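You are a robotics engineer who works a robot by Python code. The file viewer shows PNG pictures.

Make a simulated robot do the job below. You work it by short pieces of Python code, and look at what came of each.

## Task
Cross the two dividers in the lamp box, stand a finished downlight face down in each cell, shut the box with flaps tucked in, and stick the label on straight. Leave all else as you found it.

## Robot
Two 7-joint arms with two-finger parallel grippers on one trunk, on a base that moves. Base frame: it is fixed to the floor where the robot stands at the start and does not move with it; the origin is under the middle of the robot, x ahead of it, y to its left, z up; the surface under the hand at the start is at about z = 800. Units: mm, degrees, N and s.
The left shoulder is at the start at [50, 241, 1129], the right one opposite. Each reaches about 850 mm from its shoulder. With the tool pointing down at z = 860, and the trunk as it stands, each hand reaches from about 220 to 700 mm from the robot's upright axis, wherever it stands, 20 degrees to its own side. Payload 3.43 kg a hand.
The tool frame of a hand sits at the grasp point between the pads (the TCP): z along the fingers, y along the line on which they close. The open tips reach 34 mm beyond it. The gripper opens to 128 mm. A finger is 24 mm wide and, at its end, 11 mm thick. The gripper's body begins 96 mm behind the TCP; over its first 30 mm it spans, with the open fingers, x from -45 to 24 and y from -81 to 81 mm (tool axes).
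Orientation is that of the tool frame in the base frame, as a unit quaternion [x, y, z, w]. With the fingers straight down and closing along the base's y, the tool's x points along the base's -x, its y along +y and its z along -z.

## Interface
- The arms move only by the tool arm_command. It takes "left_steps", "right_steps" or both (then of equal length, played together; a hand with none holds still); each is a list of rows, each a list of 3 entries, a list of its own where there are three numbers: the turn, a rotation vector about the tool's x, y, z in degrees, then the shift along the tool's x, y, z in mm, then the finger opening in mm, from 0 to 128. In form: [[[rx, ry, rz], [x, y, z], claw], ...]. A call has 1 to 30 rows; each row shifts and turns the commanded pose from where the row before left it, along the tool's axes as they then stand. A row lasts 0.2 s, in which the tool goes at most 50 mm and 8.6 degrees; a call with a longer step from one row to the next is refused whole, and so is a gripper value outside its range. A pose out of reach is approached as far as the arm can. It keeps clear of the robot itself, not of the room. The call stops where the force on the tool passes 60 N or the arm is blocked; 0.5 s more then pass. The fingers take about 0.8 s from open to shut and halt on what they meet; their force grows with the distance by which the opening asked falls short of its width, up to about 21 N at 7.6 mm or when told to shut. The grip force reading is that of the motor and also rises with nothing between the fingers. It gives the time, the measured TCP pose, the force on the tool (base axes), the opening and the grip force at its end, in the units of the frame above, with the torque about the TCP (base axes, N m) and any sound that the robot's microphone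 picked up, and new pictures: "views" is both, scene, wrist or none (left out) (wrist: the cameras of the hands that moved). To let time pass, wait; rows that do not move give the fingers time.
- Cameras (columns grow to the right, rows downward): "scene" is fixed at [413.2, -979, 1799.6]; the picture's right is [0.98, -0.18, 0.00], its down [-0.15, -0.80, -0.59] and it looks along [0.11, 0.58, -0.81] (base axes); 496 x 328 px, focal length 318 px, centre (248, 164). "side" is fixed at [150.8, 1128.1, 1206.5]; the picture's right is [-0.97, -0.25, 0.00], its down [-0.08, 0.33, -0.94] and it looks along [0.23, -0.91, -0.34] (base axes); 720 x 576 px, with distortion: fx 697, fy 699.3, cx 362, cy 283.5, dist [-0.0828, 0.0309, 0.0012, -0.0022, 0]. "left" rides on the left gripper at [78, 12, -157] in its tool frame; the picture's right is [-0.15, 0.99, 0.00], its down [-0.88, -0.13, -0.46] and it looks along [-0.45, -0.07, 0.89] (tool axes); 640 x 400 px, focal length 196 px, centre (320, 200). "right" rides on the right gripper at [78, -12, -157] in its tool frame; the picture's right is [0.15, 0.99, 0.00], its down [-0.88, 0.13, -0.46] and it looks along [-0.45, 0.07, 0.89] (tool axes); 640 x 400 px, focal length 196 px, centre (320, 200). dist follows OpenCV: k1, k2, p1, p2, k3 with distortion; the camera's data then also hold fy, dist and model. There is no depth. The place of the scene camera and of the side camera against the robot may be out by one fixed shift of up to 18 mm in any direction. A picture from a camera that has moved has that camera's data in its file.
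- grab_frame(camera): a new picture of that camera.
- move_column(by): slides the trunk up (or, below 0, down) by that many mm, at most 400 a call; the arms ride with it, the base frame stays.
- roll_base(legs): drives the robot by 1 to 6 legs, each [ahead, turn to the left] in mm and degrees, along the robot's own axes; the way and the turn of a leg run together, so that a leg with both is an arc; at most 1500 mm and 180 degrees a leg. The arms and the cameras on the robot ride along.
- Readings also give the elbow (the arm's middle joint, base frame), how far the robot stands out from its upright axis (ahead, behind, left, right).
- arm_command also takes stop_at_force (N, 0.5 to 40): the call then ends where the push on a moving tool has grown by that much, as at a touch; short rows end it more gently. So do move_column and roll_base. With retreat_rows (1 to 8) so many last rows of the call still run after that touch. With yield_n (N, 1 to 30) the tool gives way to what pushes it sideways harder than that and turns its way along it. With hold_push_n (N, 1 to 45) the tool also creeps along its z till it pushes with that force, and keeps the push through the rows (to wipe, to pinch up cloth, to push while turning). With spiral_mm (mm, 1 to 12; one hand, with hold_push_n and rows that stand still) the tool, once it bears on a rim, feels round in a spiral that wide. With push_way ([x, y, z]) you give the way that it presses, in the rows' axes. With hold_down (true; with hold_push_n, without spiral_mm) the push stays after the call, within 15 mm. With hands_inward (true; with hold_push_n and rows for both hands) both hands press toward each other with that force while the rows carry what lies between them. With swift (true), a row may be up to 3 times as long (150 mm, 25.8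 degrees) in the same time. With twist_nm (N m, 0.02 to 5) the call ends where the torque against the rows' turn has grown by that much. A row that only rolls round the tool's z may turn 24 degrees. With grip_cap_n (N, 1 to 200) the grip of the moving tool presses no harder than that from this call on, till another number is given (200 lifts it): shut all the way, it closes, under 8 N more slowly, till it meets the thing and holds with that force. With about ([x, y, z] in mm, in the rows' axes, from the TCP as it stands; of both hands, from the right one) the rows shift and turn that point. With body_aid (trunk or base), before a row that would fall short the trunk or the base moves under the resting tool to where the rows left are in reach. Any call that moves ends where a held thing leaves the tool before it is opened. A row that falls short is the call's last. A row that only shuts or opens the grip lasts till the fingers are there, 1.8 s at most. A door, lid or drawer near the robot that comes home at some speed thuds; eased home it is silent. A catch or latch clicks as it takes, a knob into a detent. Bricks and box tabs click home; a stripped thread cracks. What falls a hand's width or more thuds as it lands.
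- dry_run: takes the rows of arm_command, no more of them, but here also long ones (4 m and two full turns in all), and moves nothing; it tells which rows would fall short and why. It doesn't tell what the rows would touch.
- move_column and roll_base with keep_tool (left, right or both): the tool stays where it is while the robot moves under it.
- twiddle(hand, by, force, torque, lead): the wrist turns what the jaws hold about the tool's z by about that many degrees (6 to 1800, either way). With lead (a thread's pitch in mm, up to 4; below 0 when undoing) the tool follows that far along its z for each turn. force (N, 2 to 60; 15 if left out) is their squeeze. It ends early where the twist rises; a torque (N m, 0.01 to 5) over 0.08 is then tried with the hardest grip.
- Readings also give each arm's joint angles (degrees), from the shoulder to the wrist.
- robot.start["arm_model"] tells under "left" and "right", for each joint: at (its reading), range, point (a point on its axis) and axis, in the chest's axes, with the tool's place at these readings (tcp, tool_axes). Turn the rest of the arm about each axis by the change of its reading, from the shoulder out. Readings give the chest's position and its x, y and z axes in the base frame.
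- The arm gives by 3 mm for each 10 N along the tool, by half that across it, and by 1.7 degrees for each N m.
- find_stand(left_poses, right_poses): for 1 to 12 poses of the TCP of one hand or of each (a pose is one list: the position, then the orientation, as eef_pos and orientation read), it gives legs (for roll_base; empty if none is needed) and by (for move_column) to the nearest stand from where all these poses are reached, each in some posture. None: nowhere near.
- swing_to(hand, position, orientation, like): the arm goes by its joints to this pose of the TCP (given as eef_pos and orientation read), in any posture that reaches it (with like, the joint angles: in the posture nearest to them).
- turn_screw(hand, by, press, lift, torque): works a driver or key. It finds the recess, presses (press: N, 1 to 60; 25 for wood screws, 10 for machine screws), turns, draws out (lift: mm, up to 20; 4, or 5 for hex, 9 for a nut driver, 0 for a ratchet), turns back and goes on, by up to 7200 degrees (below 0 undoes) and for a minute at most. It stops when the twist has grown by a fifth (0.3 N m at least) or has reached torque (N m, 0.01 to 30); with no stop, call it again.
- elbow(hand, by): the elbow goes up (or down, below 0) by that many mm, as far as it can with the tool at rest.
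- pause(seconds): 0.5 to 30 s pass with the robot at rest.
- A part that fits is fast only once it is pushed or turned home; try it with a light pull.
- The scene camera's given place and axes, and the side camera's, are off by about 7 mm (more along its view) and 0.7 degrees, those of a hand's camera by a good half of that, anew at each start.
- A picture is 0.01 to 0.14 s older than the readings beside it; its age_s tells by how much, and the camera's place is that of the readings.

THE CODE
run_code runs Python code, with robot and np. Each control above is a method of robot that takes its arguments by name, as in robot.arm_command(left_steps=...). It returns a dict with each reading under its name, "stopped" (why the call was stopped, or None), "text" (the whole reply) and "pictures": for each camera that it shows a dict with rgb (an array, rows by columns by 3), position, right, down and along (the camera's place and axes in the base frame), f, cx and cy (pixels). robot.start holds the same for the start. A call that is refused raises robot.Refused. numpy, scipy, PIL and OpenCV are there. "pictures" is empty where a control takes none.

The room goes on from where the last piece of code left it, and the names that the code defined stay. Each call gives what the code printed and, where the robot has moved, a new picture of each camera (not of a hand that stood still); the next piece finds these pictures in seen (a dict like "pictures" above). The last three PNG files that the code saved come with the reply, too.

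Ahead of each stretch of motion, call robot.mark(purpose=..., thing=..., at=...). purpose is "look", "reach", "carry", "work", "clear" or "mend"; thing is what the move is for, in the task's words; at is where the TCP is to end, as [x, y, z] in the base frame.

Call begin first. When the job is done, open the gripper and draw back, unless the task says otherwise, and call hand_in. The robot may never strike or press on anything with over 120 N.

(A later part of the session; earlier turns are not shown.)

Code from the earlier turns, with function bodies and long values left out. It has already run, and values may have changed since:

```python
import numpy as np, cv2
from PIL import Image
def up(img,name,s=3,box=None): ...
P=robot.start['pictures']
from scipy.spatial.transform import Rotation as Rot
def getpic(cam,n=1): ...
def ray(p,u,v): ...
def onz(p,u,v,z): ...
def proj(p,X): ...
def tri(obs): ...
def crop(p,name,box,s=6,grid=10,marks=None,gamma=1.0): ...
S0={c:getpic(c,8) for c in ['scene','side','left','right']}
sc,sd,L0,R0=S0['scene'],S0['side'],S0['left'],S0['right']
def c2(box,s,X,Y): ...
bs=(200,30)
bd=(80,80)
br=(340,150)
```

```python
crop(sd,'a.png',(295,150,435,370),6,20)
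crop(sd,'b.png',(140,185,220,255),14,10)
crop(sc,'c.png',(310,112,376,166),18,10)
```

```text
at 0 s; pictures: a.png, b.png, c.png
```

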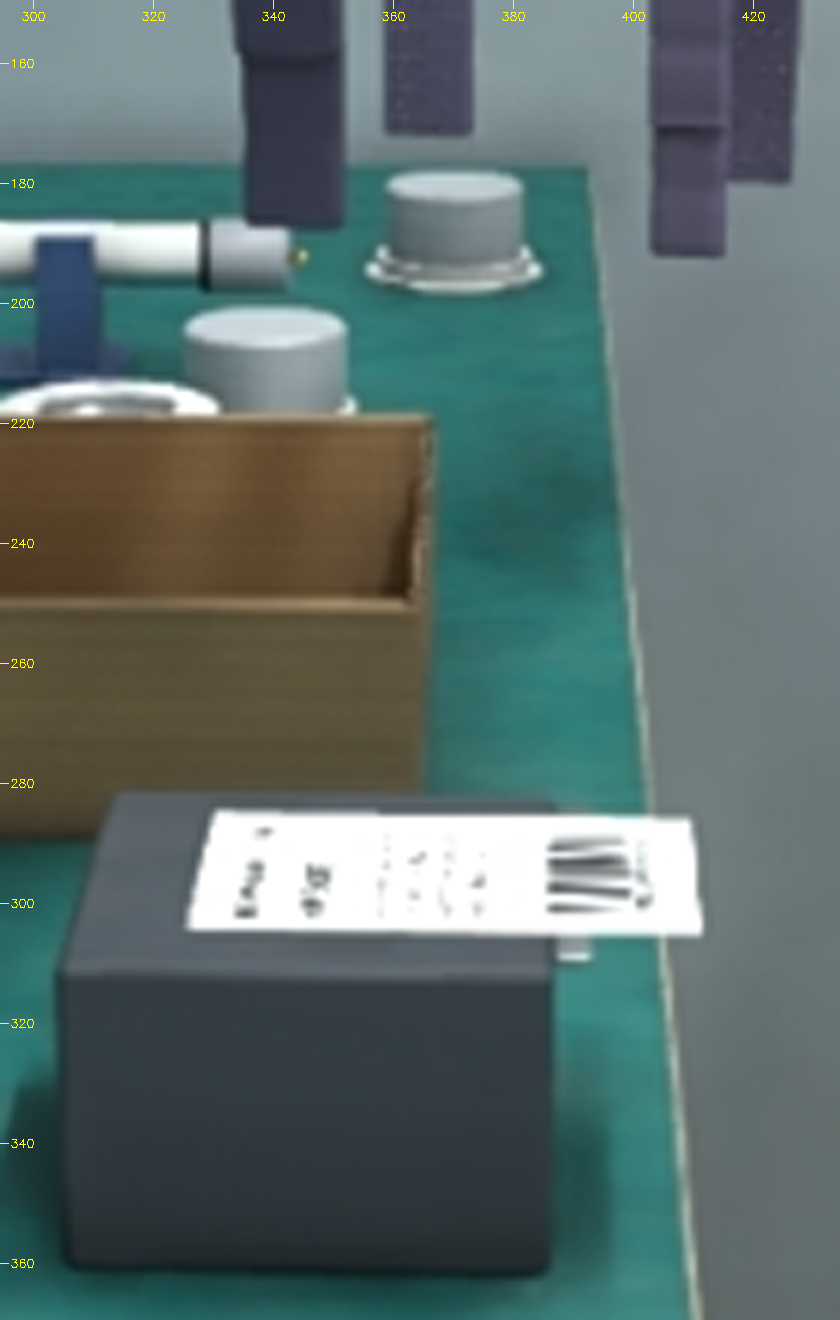

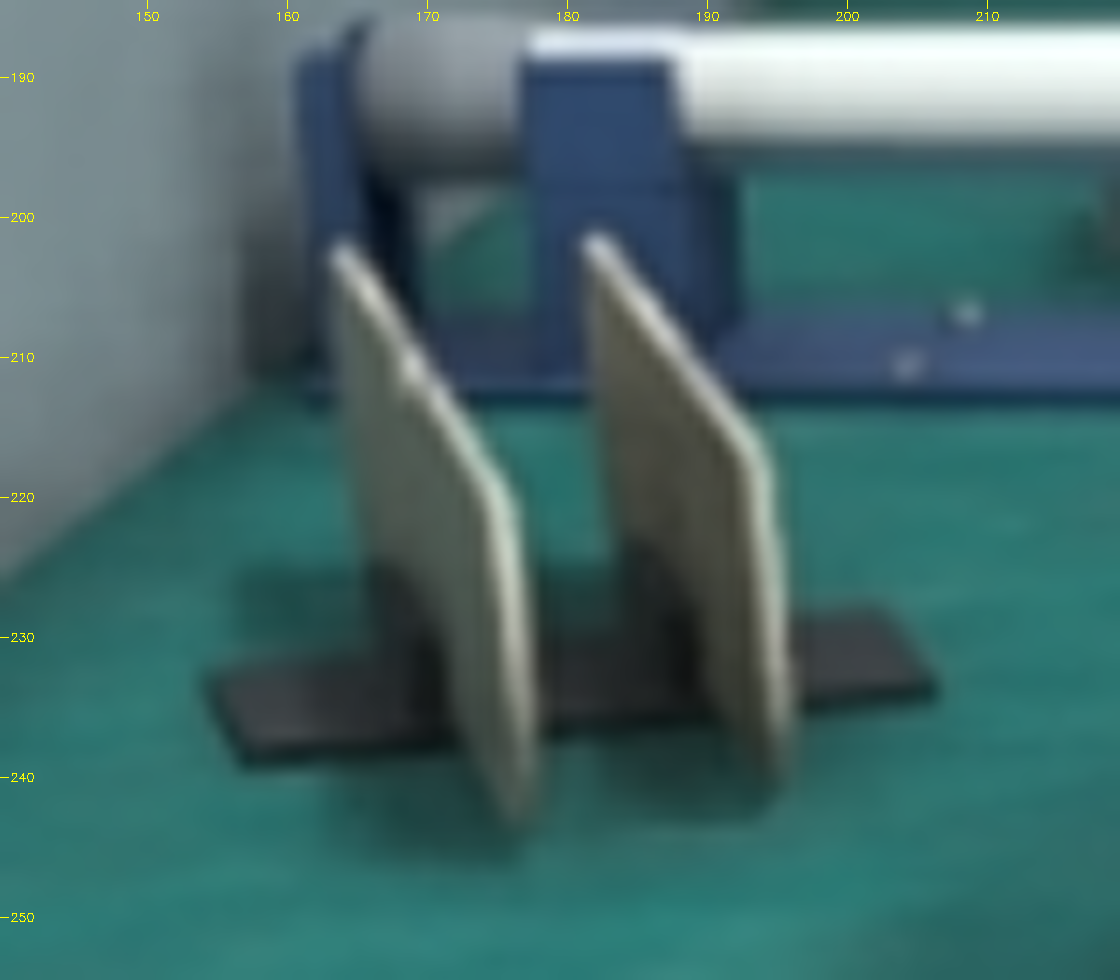

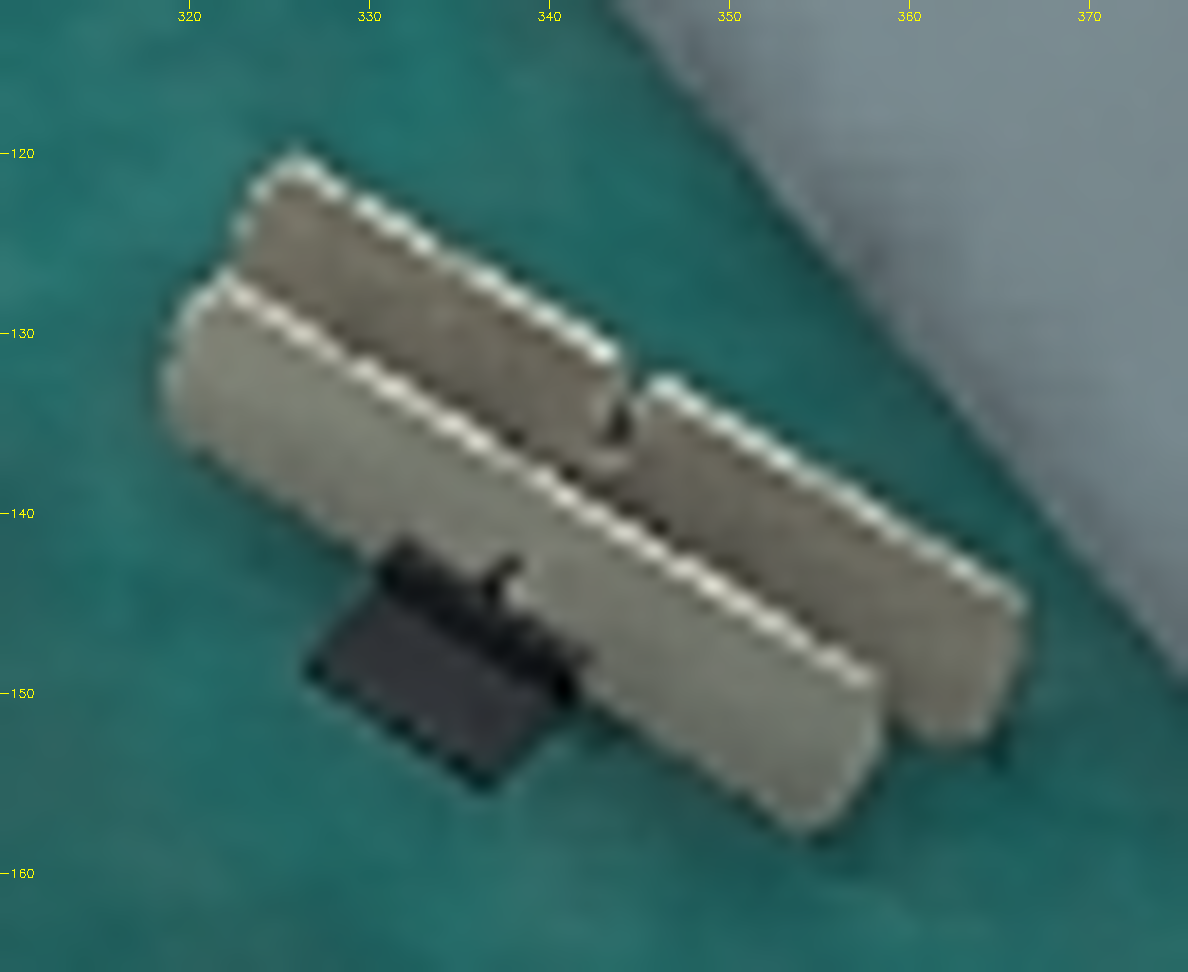

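```python
crop(sd,'a.png',(380,0,720,576),2.2,40)
crop(sc,'b.png',(150,0,260,110),11,10)
crop(sc,'c.png',(20,60,240,270),6,20)
```

```text
at 0 s; pictures: a.png, b.png, c.png
```

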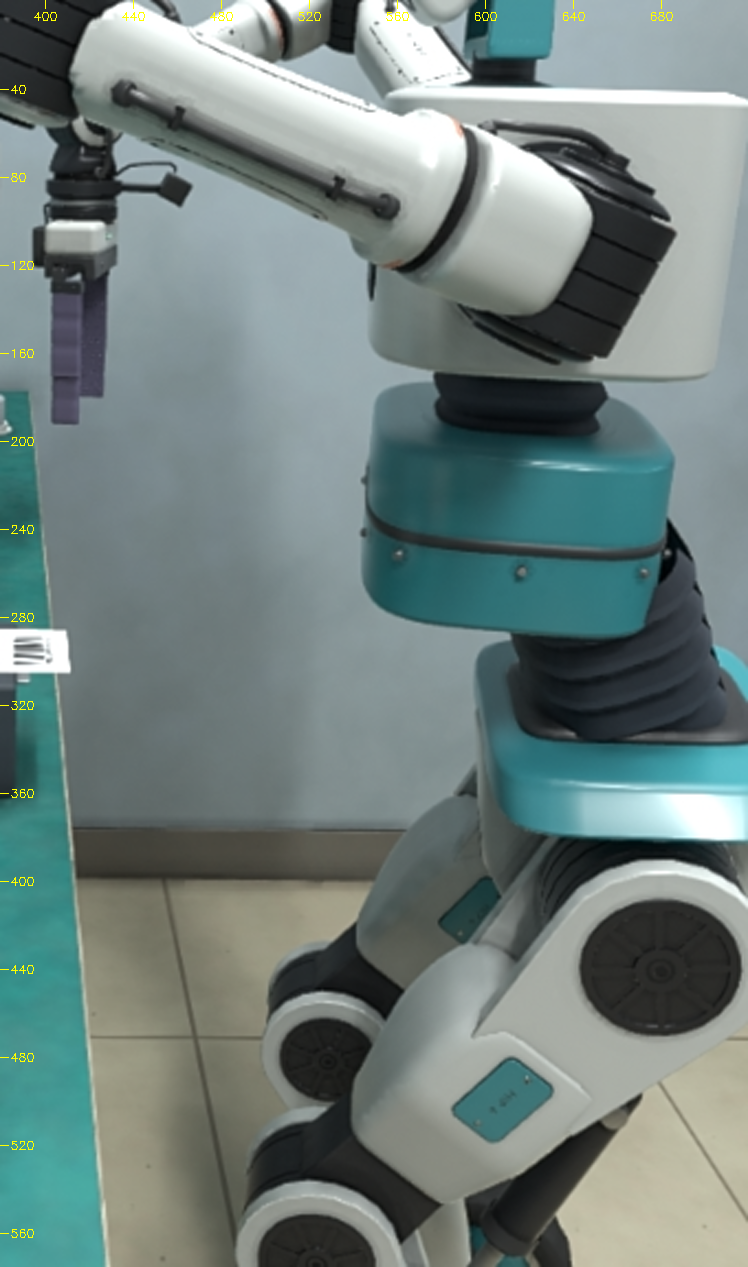

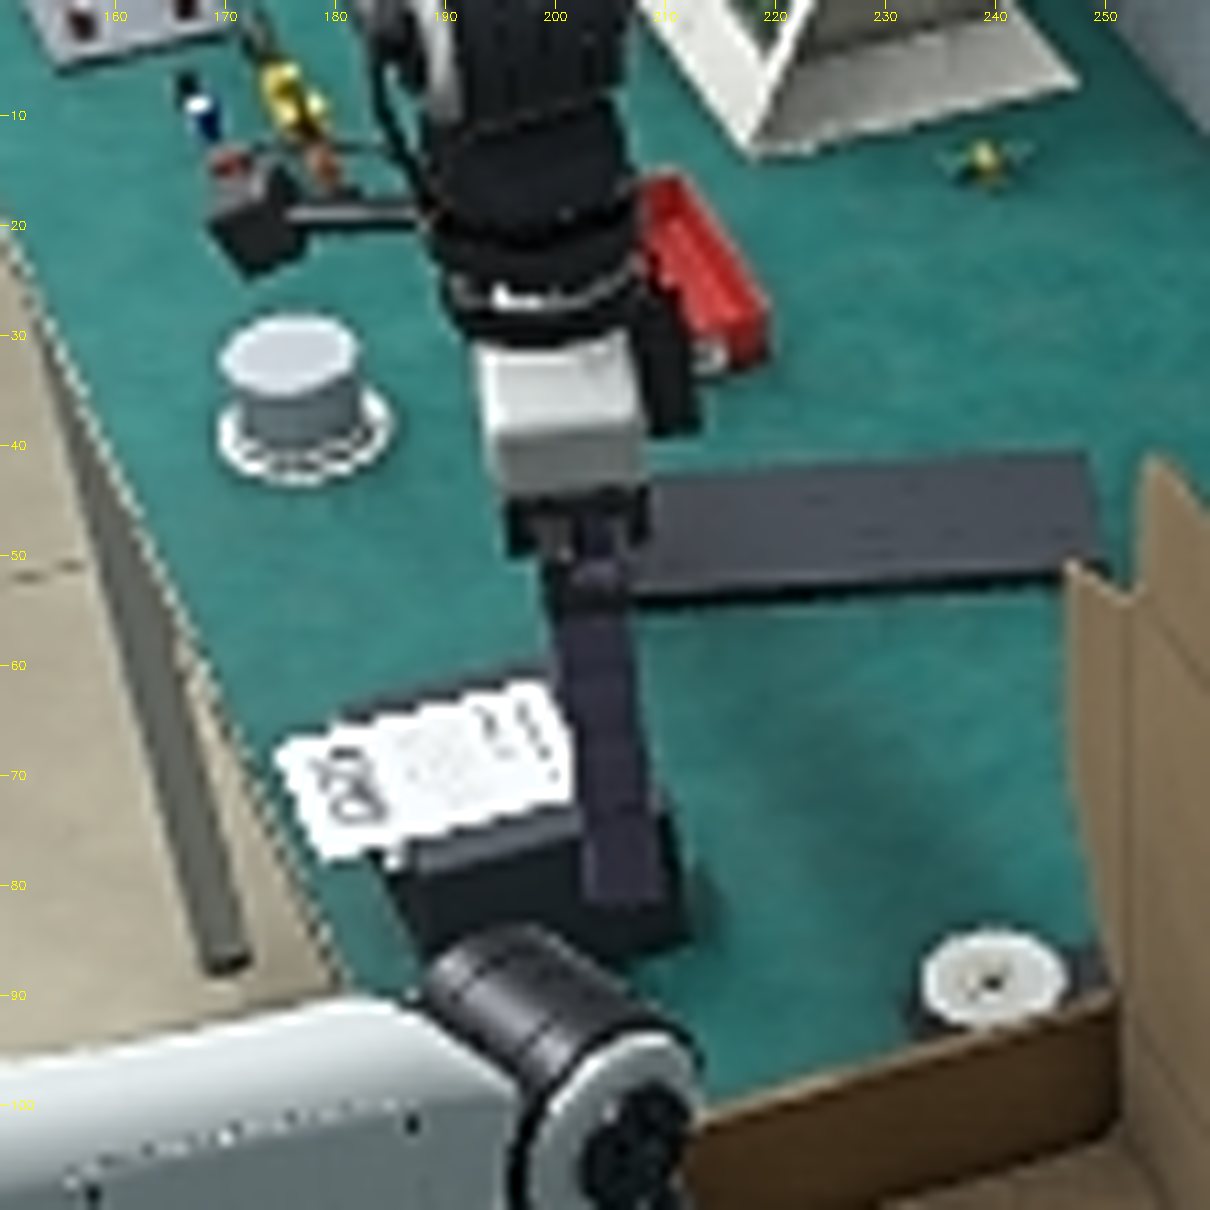

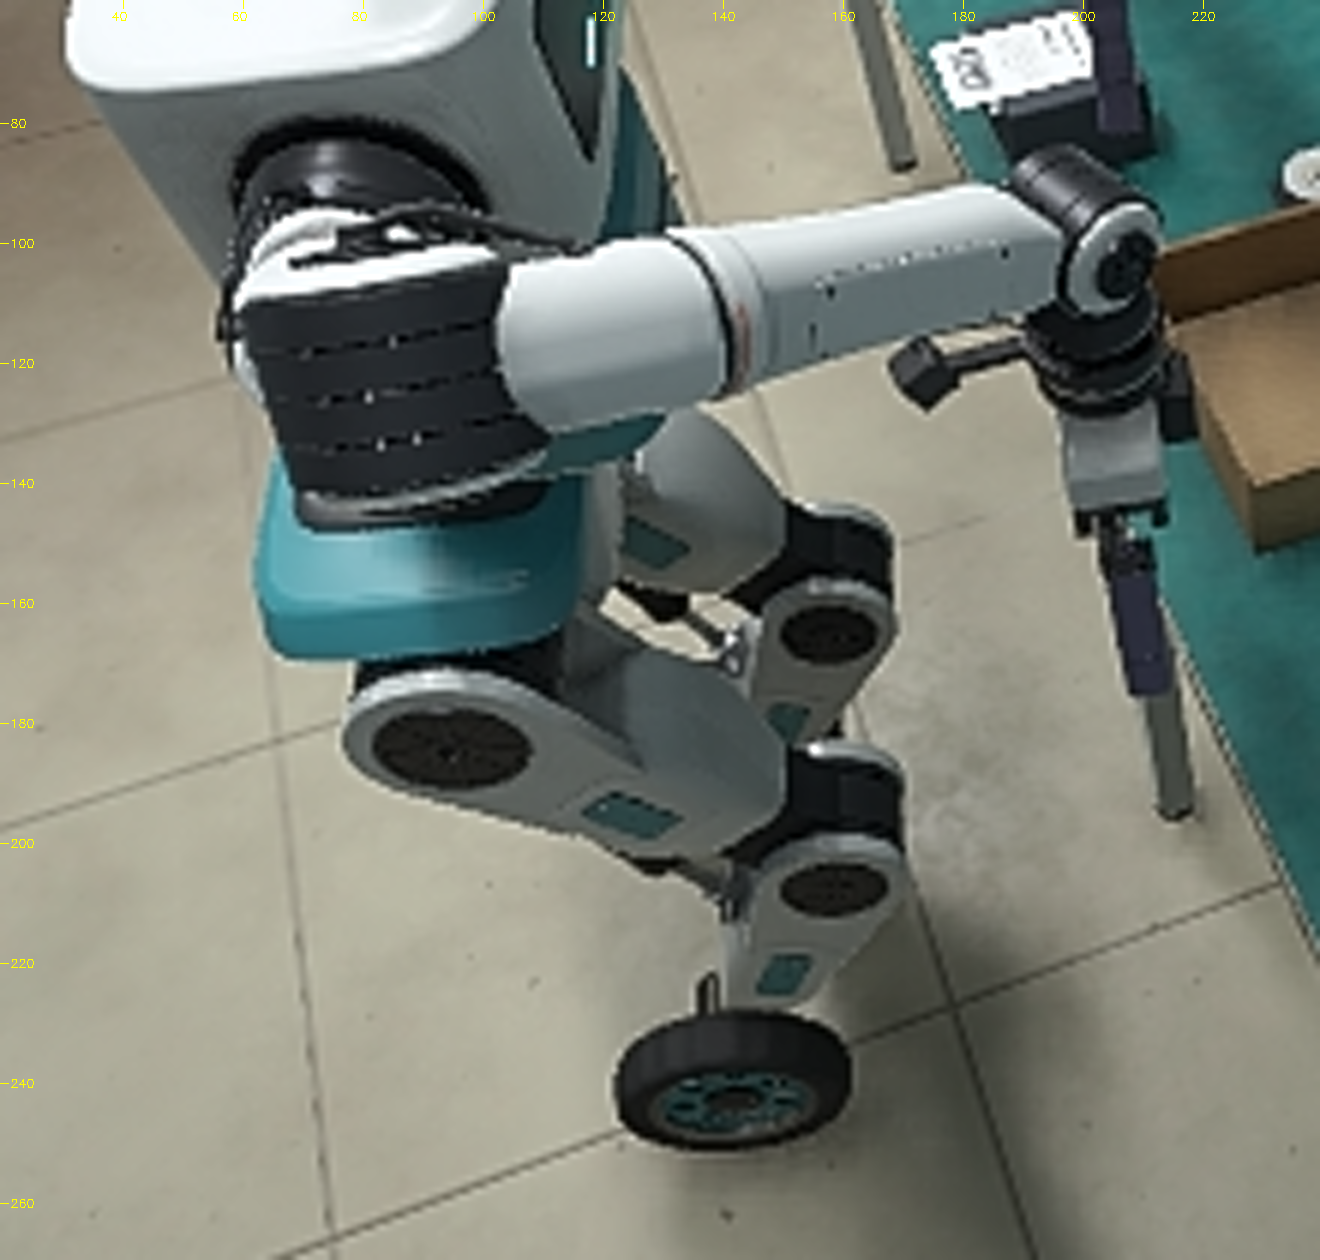

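```python
from scipy.optimize import least_squares
CAMS=['scene','side','left','right']
OFF={c:np.zeros(6) for c in CAMS}   # camera-frame rotvec(deg), shift(mm)
def corr(p,cam,off=None):
    o=OFF[cam] if off is None else off
    M=np.stack([p['right'],p['down'],p['along']],1).astype(float)
    U,_,Vt=np.linalg.svd(M);M=U@Vt
    q=dict(p); q['position']=np.array(p['position'],float)+M@o[3:]
    M2=M@Rot.from_rotvec(np.radians(o[:3])).as_matrix()
    q['right'],q['down'],q['along']=M2[:,0],M2[:,1],M2[:,2]
    return q
OBS=[]  # (name, cam, pic, u, v, sigma)
def ob(name,cam,pic,box,s,X,Y,sig=0.6): OBS.append((name,cam,pic,*c2(box,s,X,Y),sig))
B=((160,130),6); 
ob('bFLb','left',L0,*B,820,103); ob('bFLt','left',L0,*B,803,148); ob('bFRt','left',L0,*B,115,415); ob('bBLt','left',L0,*B,1033,672); ob('led','left',L0,*B,1202,475)
ob('dif','left',L0,*B,1266,657,1)
ob('stripFR','left',L0,*B,1104,400);ob('stripFL','left',L0,*B,1226,352)
B=((360,10),7)
ob('lFR','left',L0,*B,286,325);ob('lFL','left',L0,*B,698,151);ob('lBL','left',L0,*B,722,777);ob('lBR','left',L0,*B,369,906)
ob('dFR','left',L0,*B,207,552,1);ob('dFL','left',L0,*B,808,315,1);ob('dBL','left',L0,*B,812,860,1);ob('dBR','left',L0,*B,298,1037,1);ob('dFRb','left',L0,*B,114,575,1);ob('dBRb','left',L0,*B,198,968,1)
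B=((295,150),6)
ob('lFR','side',sd,*B,691,820);ob('lFL','side',sd,*B,703,935);ob('lBL','side',sd,*B,188,927);ob('lBR','side',sd,*B,214,811)
ob('dFL','side',sd,*B,555,978,1);ob('dBL','side',sd,*B,57,970,1);ob('dBR','side',sd,*B,116,792,1);ob('dFR','side',sd,*B,555,798,1)
ob('bFRt','side',sd,*B,436,416);ob('bFLt','side',sd,*B,430,606,1)
ob('d1t','side',sd,*B,455,186);ob('d2t','side',sd,*B,266,327)
ob('Ltip+','side',sd,*B,294,227);ob('Ltip-','side',sd,*B,429,135);ob('Rtip+','side',sd,*B,688,256)
B=((80,80),4)
ob('bBLt','side',sd,*B,681,682);ob('led','side',sd,*B,708,857);ob('dif','side',sd,*B,488,853);ob('d3t','side',sd,*B,142,698)
ob('stripFL','side',sd,*B,795,918,1);ob('stripFR','side',sd,*B,803,876,1);ob('bBLb','side',sd,*B,686,838,1)
ob('d4t','side',sd,(270,430),8,421,316,1)
B=((200,30),7)
ob('bFRt','scene',sc,*B,201,779,.5);ob('bFRb','scene',sc,*B,206,858,.5);ob('bBRt','scene',sc,*B,524,674,.5);ob('led','scene',sc,*B,282,413,.4);ob('d3t','scene',sc,*B,784,411,.4);ob('d2t','scene',sc,*B,532,1151,.4)
B=((150,0),11)
ob('lFL','scene',sc,*B,274,750,.6);ob('lFR','scene',sc,*B,323,862,.6);ob('lBL','scene',sc,*B,545,680,.6);ob('d4t','scene',sc,*B,289,354,.4);ob('Ltip-o','scene',sc,*B,624,903,.7);ob('dBRb','scene',sc,*B,692,940,.8)
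ob('Rtip-o','scene',sc,(20,60),6,1151,695,.7)
B=((340,150),5)
ob('bFLt','right',R0,*B,984,331,1);ob('bFLb','right',R0,*B,795,233,1);ob('bFRb','right',R0,*B,162,280,1);ob('bFRt','right',R0,*B,205,392,1.5);ob('led','right',R0,*B,893,603,1);ob('dFRb','right',R0,*B,1343,100,1);ob('dBRb','right',R0,*B,1182,358,1);ob('dBR','right',R0,*B,1437,484,1.5);ob('stripFL','right',R0,*B,936,506,1)
im=crop(sc,'a.png',(270,260,330,320),12,10)
im=crop(R0,'b.png',(20,150,420,270),4,20)
crop(L0,'c.png',(0,150,200,330),6,20)
```

```text
at 0 s; pictures: a.png, b.png, c.png
```

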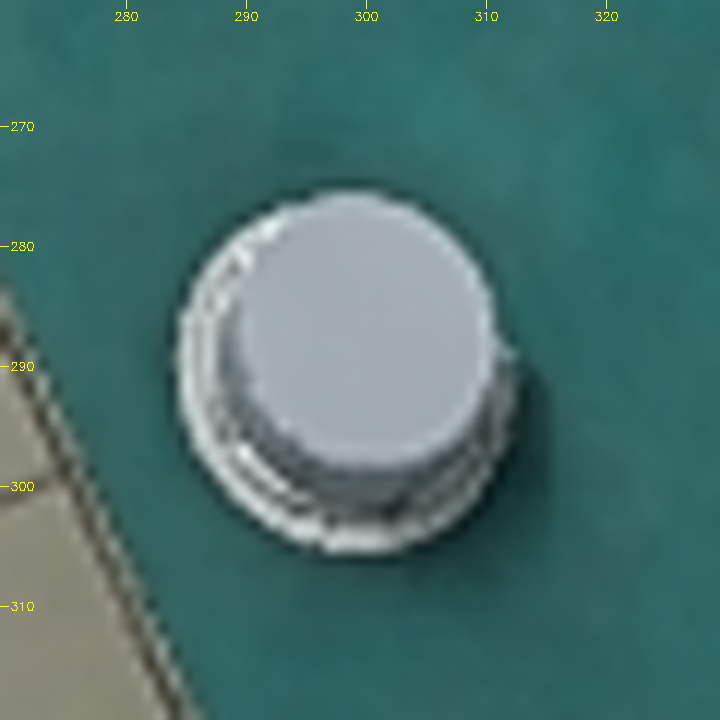

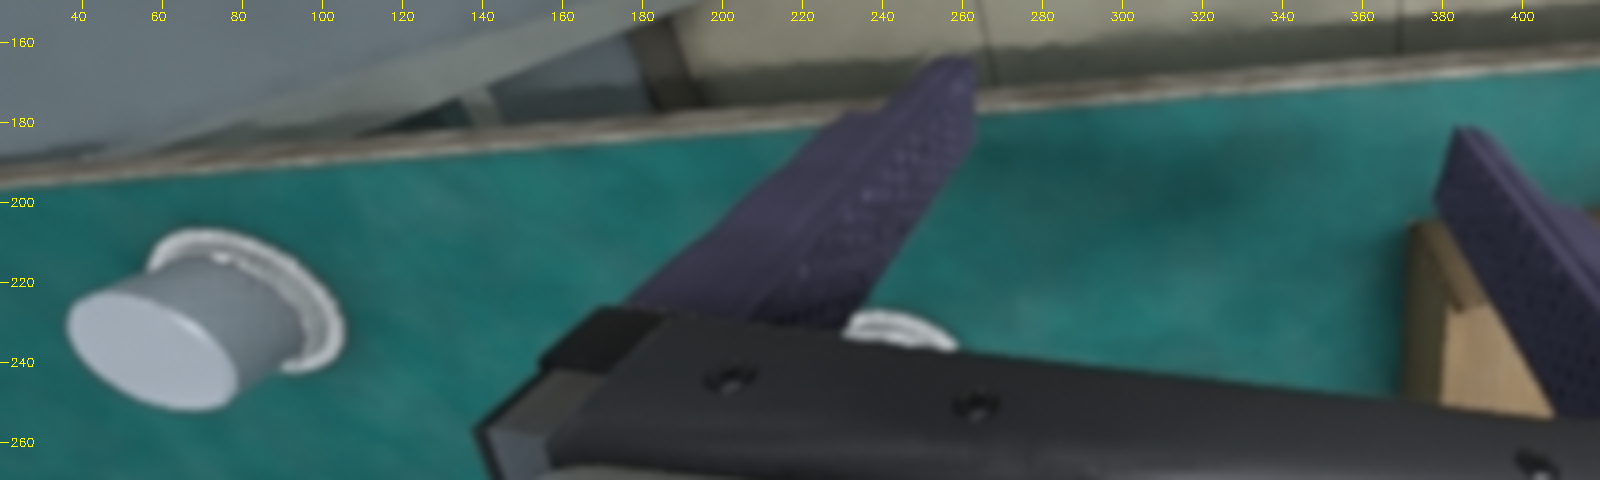

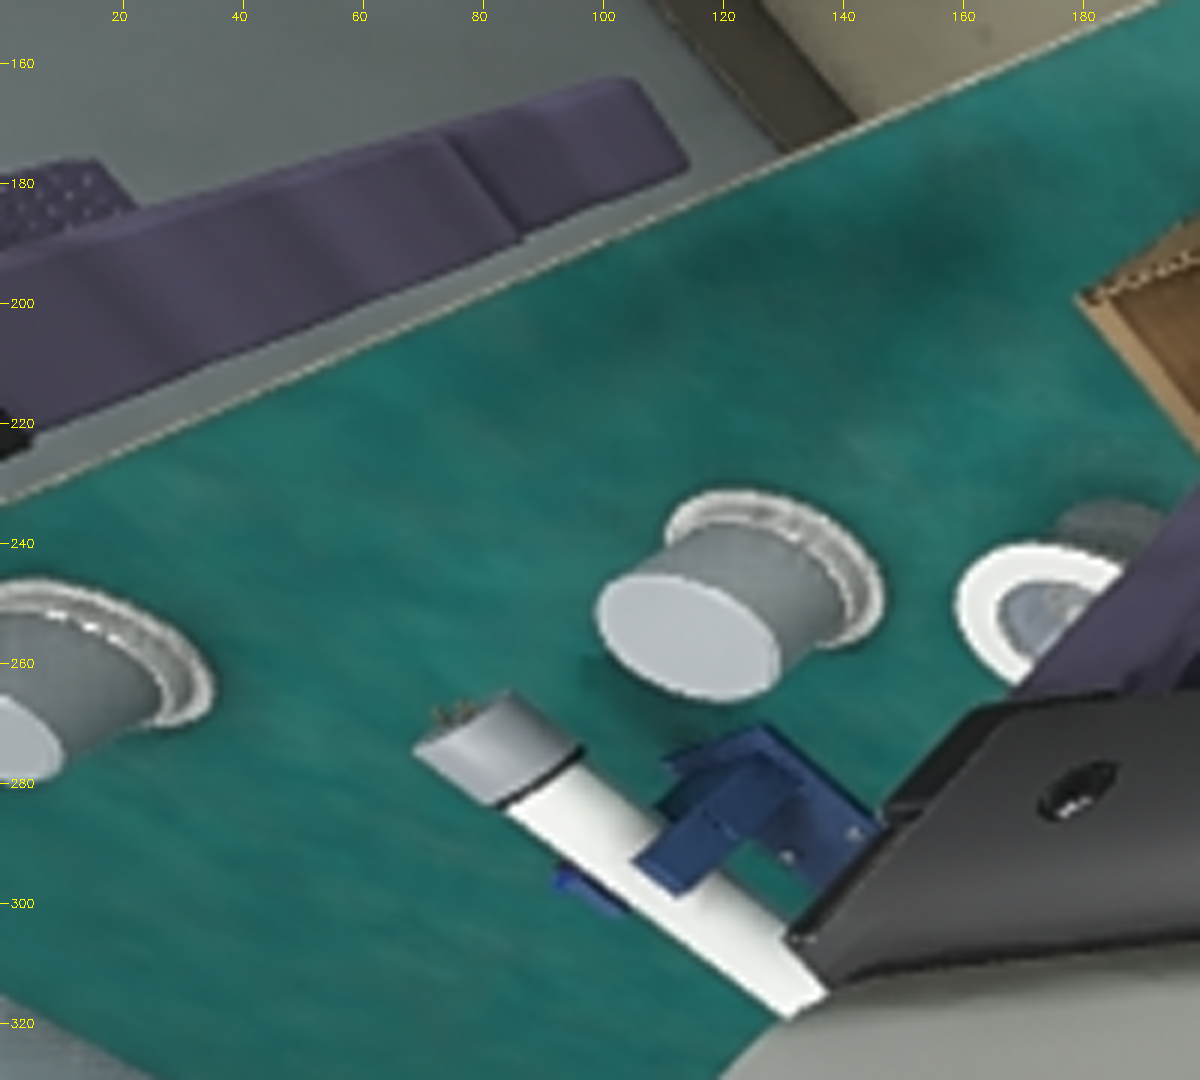

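```python
ob('d1t','scene',sc,(270,260),12,366,328,.4)
ob('d1t','right',R0,(20,150),4,153,351,1)
ob('d2t','left',L0,(0,150),6,689,637,1)
def pose(r,h):
    return np.array(r[h+'_eef_pos'],float),Rot.from_quat(r[h+'_orientation']).as_matrix()
pL,RL=pose(robot.start,'left');pR,RR=pose(robot.start,'right')
KNOWN={}
KNOWN['Ltip+']=pL+RL@[0,71,34];KNOWN['Ltip-']=pL+RL@[0,-64,34];KNOWN['Rtip+']=pR+RR@[0,71,34]
KNOWN['Ltip-o']=pL+RL@[0,-71,34];KNOWN['Rtip-o']=pR+RR@[0,-71,34]
for h,pic,(p,R) in [('left',L0,(pL,RL)),('right',R0,(pR,RR))]:
    print(h,[proj(pic,p+R@[x,y,34])[0] for x in (11,-11) for y in (-64,64)])
crop(L0,'a.png',(225,150,415,215),8,10)
crop(R0,'b.png',(225,150,415,215),8,10)
def bundle(extra=None,verbose=True,obs=None):
    obs=OBS if obs is None else obs
    names=sorted({o[0] for o in obs if o[0] not in KNOWN})
    X0={}
    for n in list(names):
        oo=[(corr(o[2],o[1]),o[3],o[4]) for o in obs if o[0]==n]
        if len(oo)<2: names.remove(n);continue
        X0[n]=tri(oo)[0]
    use=[o for o in obs if o[0] in names or o[0] in KNOWN]
    x0=np.concatenate([OFF[c] for c in CAMS]+[X0[n] for n in names])
    def unpack(x):
        return {c:x[6*i:6*i+6] for i,c in enumerate(CAMS)},{n:x[24+3*i:27+3*i] for i,n in enumerate(names)}
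    def res(x):
        off,X=unpack(x);X={**X,**KNOWN};r=[];cache={}
        for n,c,pic,u,v,s in use:
            k=id(pic)
            if k not in cache: cache[k]=corr(pic,c,off[c])
            r+=list((proj(cache[k],X[n])[0]-[u,v])/s)
        for c in CAMS:
            sr,st=(0.5,11) if c in('scene','side') else (0.3,2.5)
            r+=list(off[c][:3]/sr)+list(off[c][3:]/st)
        if extra: r+=list(extra(X))
        return np.array(r)
    s=least_squares(res,x0,loss='soft_l1',f_scale=1.5)
    off,X=unpack(s.x)
    if verbose:
        for c in CAMS: print(c,np.round(off[c],2).tolist())
        r=res(s.x)
        for i,o in enumerate(use):
            if np.hypot(*r[2*i:2*i+2])>2: print('  outl',o[0],o[1],r[2*i:2*i+2]*o[5])
        for n in names: print(n,X[n])
    return off,X
def extra(X):
    r=[]
    def same(ns,s):
        z=np.array([X[n][2] for n in ns]);return list((z-z.mean())/s)
    r+=same(['d1t','d2t','d3t','d4t'],.5)+same(['bFLt','bFRt','bBLt'],.7)+same(['bFLb','bFRb','dFRb','dBRb'],1)+same(['dFR','dFL','dBL','dBR'],.5)
    r+=list((X['bFLt']-X['bFLb'])[:2]/.7)+list((X['bFRt']-X['bFRb'])[:2]/.7)
    return r
off,X=bundle(extra)
```

```text
left [array([257.2, 181.2]), array([380.1, 164. ]), array([263. , 199.6]), array([380.3, 184. ])]
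right [array([258.1, 165.8]), array([381.6, 183.3]), array([258. , 185.8]), array([375.8, 201.7])]
scene [-0.2, 0.02, -0.11, 4.44, 3.58, 7.1]
side [0.52, 0.07, -0.21, -3.01, -3.62, 15.51]
left [0.14, 0.62, 0.09, -0.18, 0.21, -1.57]
right [-0.11, -0.19, 0.11, -0.05, 1.9, -6.35]
bBLt [623.9  55.8 870.1]
bFLb [433.8  11.9 801.4]
bFLt [433.4  12.2 870.1]
bFRb [ 484.4 -211.1  801.5]
bFRt [ 484.3 -211.2  870.1]
d1t [ 611.  -763.9  840.3]
d2t [ 612.7 -451.1  840.5]
d3t [894.9  48.4 840.4]
d4t [324.7 599.  840.4]
dBL [440.6 306.3 871.7]
dBR [464.6 191.9 871.8]
dBRb [463.5 190.8 801.1]
dFL [335.1 282.9 871.7]
dFR [359.6 168.5 871.9]
dFRb [361.1 167.8 801.1]
dif [672.  147.5 820.1]
lBL [418.8 280.7 874.2]
lBR [435.4 205.6 874.8]
lFL [307.2 255.8 874.1]
lFR [323.5 182.  874.6]
led [584.1 127.  819.7]
stripFL [543.4 139.8 802.2]
stripFR [556.6  94.3 802.3]
at 0 s; pictures: a.png, b.png
```

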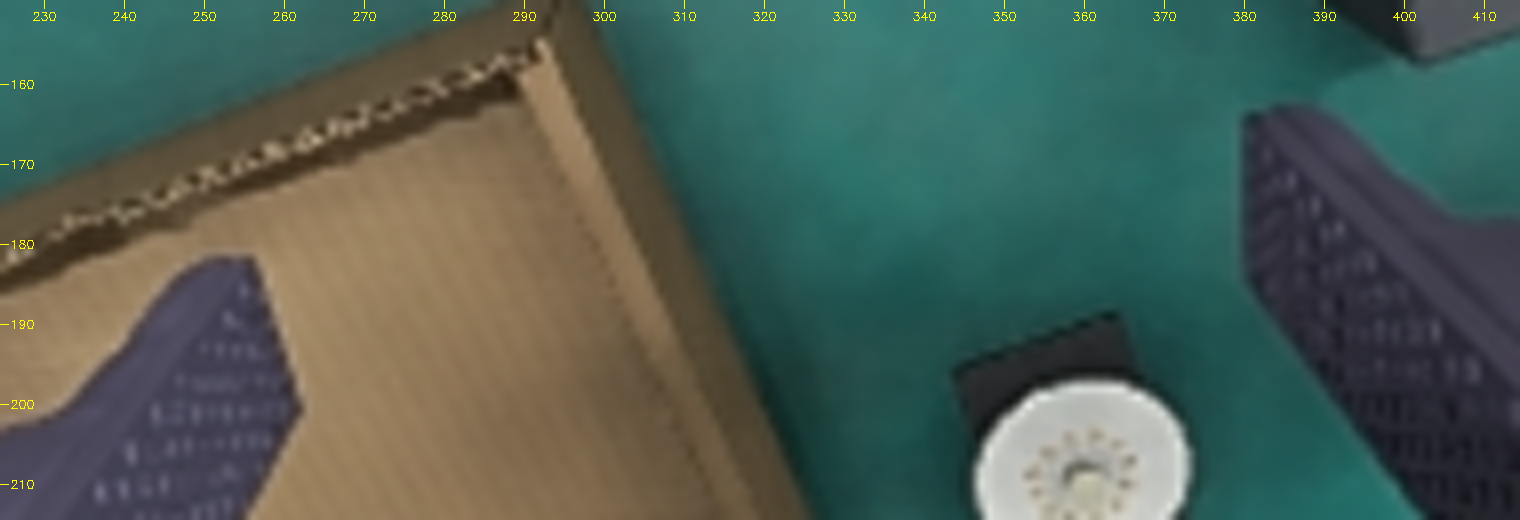

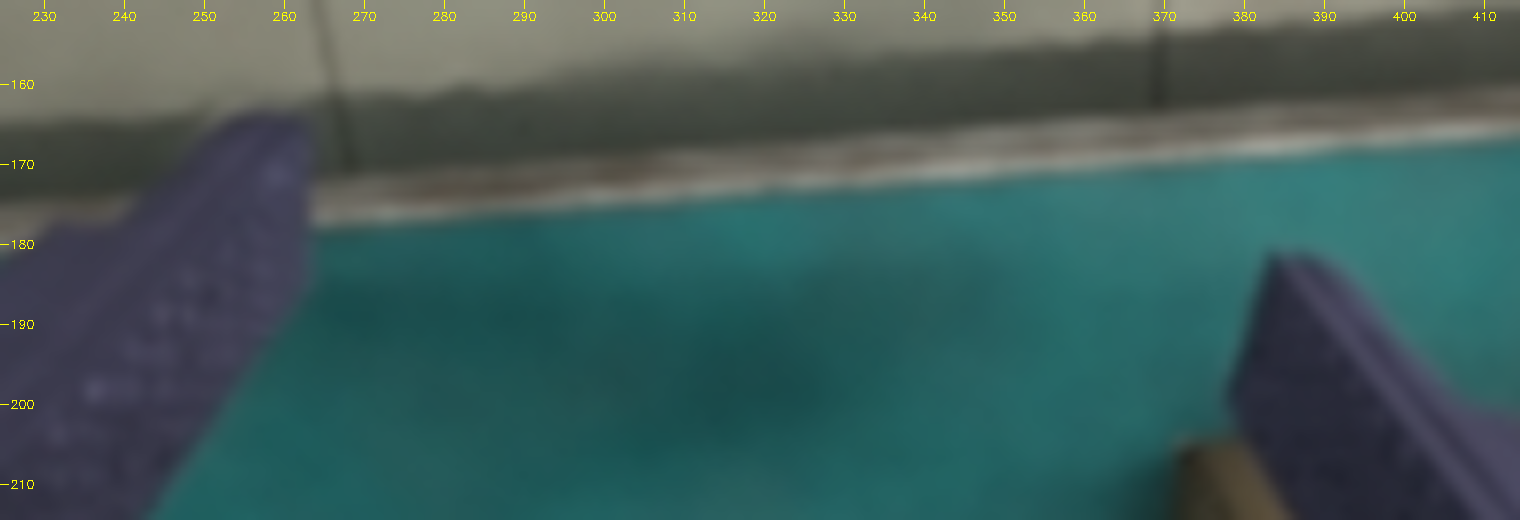

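```python
for h,pic,(p,R),uv in [('left',L0,(pL,RL),[(256.2,181.3),(379.8,163.7),(262.3,200.6),(379.8,184.8)]),('right',R0,(pR,RR),[(263.0,163.5),(383.2,180.5),(263.4,185.3),(377.6,199.5)])]:
    for i,(x,y) in enumerate([(x,y) for x in (11.5,-11.5) for y in (-64,64)]):
        KNOWN[f'{h}f{i}']=p+R@[x,y,34]; OBS.append((f'{h}f{i}',h,pic,*uv[i],0.6))
off,X=bundle(extra)
for c in CAMS: OFF[c]=off[c]
csc,csd,cL,cR=corr(sc,'scene'),corr(sd,'side'),corr(L0,'left'),corr(R0,'right')
TH=np.degrees(np.arctan2(*( (X['bFRt']-X['bFLt'])[[0,1]]*[1,-1]) ))
print('box heading',TH, np.degrees(np.arctan2(*(X['bBLt']-X['bFLt'])[[1,0]])))
TH=12.9
RT=Rot.from_euler('z',TH,degrees=True).as_matrix()
def T(x): return np.array(x)@RT      # base->bench
def W(x): return RT@np.array(x,float)  # bench->base
for n in X: print(n,T(X[n]))
for u,v in [(289,328),(240,218),(180,88)]: print('edge',T(onz(csc,u,v,801)))
for u,v in [(496,292),(380,152),(274,30)]: print('wall',T(onz(csc,u,v,801)))
for u,v in [(215,194),(170,87)]: print('leg',T(onz(csc,u,v,0)))
print('leg',T(onz(cR,394,129,0)),T(onz(cR,193,147,0)))
bs=(310,112);bd=(140,185)
def both(n,a,b): 
    x,e=tri([(csc,*c2(bs,18,*a)),(csd,*c2(bd,14,*b))]);print(n,T(x),e);return x
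both('far slot',(637,367),(412,368))
both('far R top',(1020,598),(341,252))
both('far L top',(297,163),(497,478))
both('near R top',(875,680),(596,241))
both('near L top',(225,285),(752,440))
both('rack FR',(487,785),(885,607))
both('rack FL',(305,665),(938,685))
for n,a,b in [('flap top L',(385,78),(668,72)),('flap top R',(540,275),(738,47)),('crease L',(378,170),(672,228)),('crease R',(535,378),(745,177)),('sideL top',(330,147),(642,315)),('sideR top',(586,510),(770,215))]:
    x,e=tri([(csc,*c2((200,30),7,*a)),(csd,*c2((80,80),4,*b))]);print(n,T(x),e)
def ony(p,u,v,y):
    o,d=ray(p,u,v); return o+d*(y-o[1])/d[1]
for u,v in [(545,240),(548,130),(596,320),(488,570),(540,500)]: print('body',[ony(csd,u,v,y) for y in (-100,0,100)])
```

```text
scene [-0.32, 0.04, -0.05, 4.47, 2.52, 6.21]
side [0.52, 0.11, -0.2, -3.82, -4.2, 20.19]
left [0.04, 0.5, 0.11, -1.36, -0.21, 0.14]
right [-0.03, -0.16, 0.13, -2.88, 2.48, -5.94]
bBLt [624.   53.6 869.7]
bFLb [434.4   9.8 801.1]
bFLt [434.   10.2 869.6]
bFRb [ 484.7 -213.   801.3]
bFRt [ 484.7 -213.   869.7]
d1t [ 610.9 -765.4  840.1]
d2t [ 612.7 -452.8  840.3]
d3t [894.9  45.4 840.1]
d4t [325.9 595.6 840.1]
dBL [441.3 303.2 871.4]
dBR [465.2 189.5 871.5]
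dBRb [464.1 188.2 800.9]
dFL [336.2 279.8 871.4]
dFR [360.5 166.1 871.5]
dFRb [361.9 165.5 801. ]
dif [672.1 144.9 819.9]
lBL [419.6 277.7 873.8]
lBR [436.  203.  874.4]
lFL [308.4 253.  873.7]
lFR [324.4 179.5 874.3]
led [584.5 124.5 819.4]
stripFL [543.8 137.3 802. ]
stripFR [556.8  91.9 802.2]
box heading 12.789160836133377 12.881948023652313
bBLt [620.2 -87.  869.7]
bFLb [425.7 -87.4 801.1]
bFLt [425.3 -87.  869.6]
bFRb [ 425.  -315.8  801.3]
bFRt [ 424.9 -315.8  869.7]
d1t [ 424.6 -882.5  840.1]
d2t [ 496.2 -578.1  840.3]
d3t [ 882.4 -155.5  840.1]
d4t [450.7 507.8 840.1]
dBL [497.9 197.  871.4]
dBR [495.7  80.8 871.5]
dBRb [494.4  79.9 800.9]
dFL [390.2 197.7 871.4]
dFR [388.5  81.5 871.5]
dFRb [389.7  80.5 801. ]
dif [687.5  -8.8 819.9]
lBL [471.  177.  873.8]
lBR [470.3 100.6 874.4]
lFL [357.1 177.8 873.7]
lFR [356.3 102.6 874.3]
led [597.5  -9.1 819.4]
stripFL [560.7  12.4 802. ]
stripFR [563.3 -34.7 802.2]
edge [ 352.1 -961.5  801. ]
edge [ 355.6 -595.1  801. ]
edge [353.4 122.5 801. ]
wall [  963.3 -1120.7   801. ]
wall [ 971.4 -550.6  801. ]
wall [959.6 373.8 801. ]
leg [406.5  -8.4   0. ]
leg [ 412.8 1111.7    0. ]
leg [418.5 -10.1   0. ] [  422.8 -1132.4     0. ]
far slot [ 864.2 -441.3  854. ] [0.5, 0.5]
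far R top [ 901.9 -527.9  853.6] [1.1, 1.1]
far L top [ 827.5 -361.1  855.8] [0.1, 0.1]
near R top [ 860.6 -534.5  854.1] [1.1, 1.1]
near L top [ 794.6 -385.8  855.5] [0.5, 0.5]
rack FR [ 805.4 -496.1  801.2] [0.2, 0.2]
rack FL [ 786.5 -451.5  800.3] [0.7, 0.7]
flap top L [ 618.7 -114.8 1119.8] [0.7, 0.7]
flap top R [ 619.3 -289.7 1119.8] [1.2, 1.2]
crease L [ 618.9 -106.  1058.4] [0.3, 0.3]
crease R [ 619.3 -292.8 1059.8] [1.9, 1.9]
sideL top [ 619.3  -41.5 1032.1] [0.8, 0.8]
sideR top [ 617.  -360.4 1032.9] [0.4, 0.4]
body [array([ 136.4, -100. ,  881.9]), array([138.3,   0. , 908.5]), array([140.2, 100. , 935.1])]
body [array([ 146.7, -100. , 1070.8]), array([ 147.8,    0. , 1081.8]), array([ 148.8,  100. , 1092.8])]
body [array([  34.6, -100. ,  742.4]), array([ 45. ,   0. , 780.5]), array([ 55.3, 100. , 818.7])]
body [array([ 186.5, -100. ,  156.3]), array([184.3,   0. , 242.9]), array([182. , 100. , 329.5])]
body [array([  96.9, -100. ,  350. ]), array([102.1,   0. , 420.6]), array([107.3, 100. , 491.2])]
at 0 s; pictures: none, as the robot has not moved
```

```python
AM=robot.start['arm_model']
def rotm(ax,a):
    x,y,z=ax;K=np.array([[0,-z,y],[z,0,-x],[-y,x,0]]);return np.eye(3)+np.sin(a)*K+(1-np.cos(a))*K@K
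_AM={h:dict(at=np.array(AM[h]['at']),pt=np.array(AM[h]['point']),ax=np.array([np.array(a)/np.linalg.norm(a) for a in AM[h]['axis']]),rg=np.array(AM[h]['range']),tcp=np.array(AM[h]['tcp']),R=Rot.from_matrix(np.array(AM[h]['tool_axes']).T).as_matrix()) for h in AM}
def fk(h,q):
    m=_AM[h];R=np.eye(3);t=np.zeros(3);pts=[];axs=[]
    for i in range(7):
        pts.append(R@m['pt'][i]+t);axs.append(R@m['ax'][i])
        Ri=rotm(m['ax'][i],np.radians(q[i]-m['at'][i]))
        t=t+R@(m['pt'][i]-Ri@m['pt'][i]);R=R@Ri
    return R@m['tcp']+t,R@m['R'],np.array(pts),np.array(axs)
def Rz(a): return Rot.from_euler('z',a,degrees=True).as_matrix()
def ik(h,p,R,q0,it=60):
    m=_AM[h];q=np.array(q0,float)
    for k in range(it):
        pp,RR,pts,axs=fk(h,q)
        e=np.concatenate([p-pp,200*Rot.from_matrix(R@RR.T).as_rotvec()])
        if np.linalg.norm(e)<0.2:break
        J=np.concatenate([np.cross(axs,pp-pts).T,200*axs.T])
        dq=np.degrees(J.T@np.linalg.solve(J@J.T+100*np.eye(6),e))
        dq*=min(1,15/np.abs(dq).max())
        q=np.clip(q+dq,m['rg'][:,0]+2,m['rg'][:,1]-2)
    return q,np.linalg.norm(e)
def toolR(xdir,tilt=0,roll=0):
    """bench-frame tool orientation: fingers down, tool x (camera side) toward azimuth xdir; tilt>0 leans the wrist toward the camera side; roll leans about tool x"""
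    a=np.radians(xdir);x=np.array([np.cos(a),np.sin(a),0]);z=np.array([0,0,-1.]);R=np.stack([x,np.cross(z,x),z],1)
    return R@Rot.from_euler('y',-tilt,degrees=True).as_matrix()@Rot.from_euler('x',roll,degrees=True).as_matrix()
print(toolR(180,30)[:,2]*100)
def tochest(st,p,R):
    Rc=Rz(st[2]);c=np.array([st[0],st[1],st[3] if len(st)>3 else 1127.5]);return Rc.T@(np.array(p,float)-c),Rc.T@R
rng=np.random.default_rng(0)
def iks(h,st,p,R,n=14):
    pc,Rc=tochest(st,p,R);m=_AM[h];out=[]
    for i in range(n):
        q0=m['at'] if i==0 else rng.uniform(m['rg'][:,0],m['rg'][:,1])
        q,e=ik(h,pc,Rc,q0)
        if e<1:
            pts=fk(h,q)[2]@Rz(st[2]).T+[st[0],st[1],st[3] if len(st)>3 else 1127.5]
            out.append((q,pts[3],pts[5]))
    return out
# knees
def kres(x):
    X,Z,yi,yo=x
    return np.concatenate([proj(csc,[X,-yo,Z])[0]-c2((20,60),6,834,885),proj(csc,[X,yi,Z])[0]-c2((20,60),6,828,634),proj(csd,[X,-yi,Z])[0]-c2((380,0),2.2,327,1061),proj(csd,[X,yo,Z])[0]-c2((380,0),2.2,312,1260)])
s=least_squares(kres,[150,300,80,160]);print('knee',s.x,s.fun)
print('wheel hub',onz(csc,*c2((20,60),6,735,1100),95), onz(csc,*c2((20,60),6,852,1085),95))
bf=lambda u,v,z,R: list(W([u,v,z]))+list(Rot.from_matrix(RT@R).as_quat())
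r=robot.find_stand(right_poses=[bf(864,-443,860,toolR(114)),bf(522,-201,850,toolR(90)),bf(522,-201,850,toolR(180))]);print(r['text'])
r=robot.dry_run(right_steps=[[[0,0,-30],[-100,0,0],40]]);print(r)
```

```text
[ 50.   -0.  -86.6]
knee [125.8 408.2  71.  183.1] [ 0.7  0.2  0.6  0.2 -0.6 -0.1  0.9 -0. ]
wheel hub [ -39.2 -211.3   95. ] [  68.  -216.2   95. ]
legs: [[0.0, -45.0], [212.1, 0.0], [0.0, 105.0]]
by: 0.0
{'stopped': None, 'text': 'right hand would fall short: row 1 (row 1: joint 1, 7 at its end (1 is at the shoulder); short by 8.0 mm and 2.0 degrees; another posture of the arm reaches the last pose; with body_aid the robot looks for a place from which the rows are in reach)', 'right hand would fall short': 'row 1 (row 1: joint 1, 7 at its end (1 is at the shoulder); short by 8.0 mm and 2.0 degrees; another posture of the arm reaches the last pose; with body_aid the robot looks for a place from which the rows are in reach)', 'pictures': {}}
at 0 s; pictures: scene, side
```

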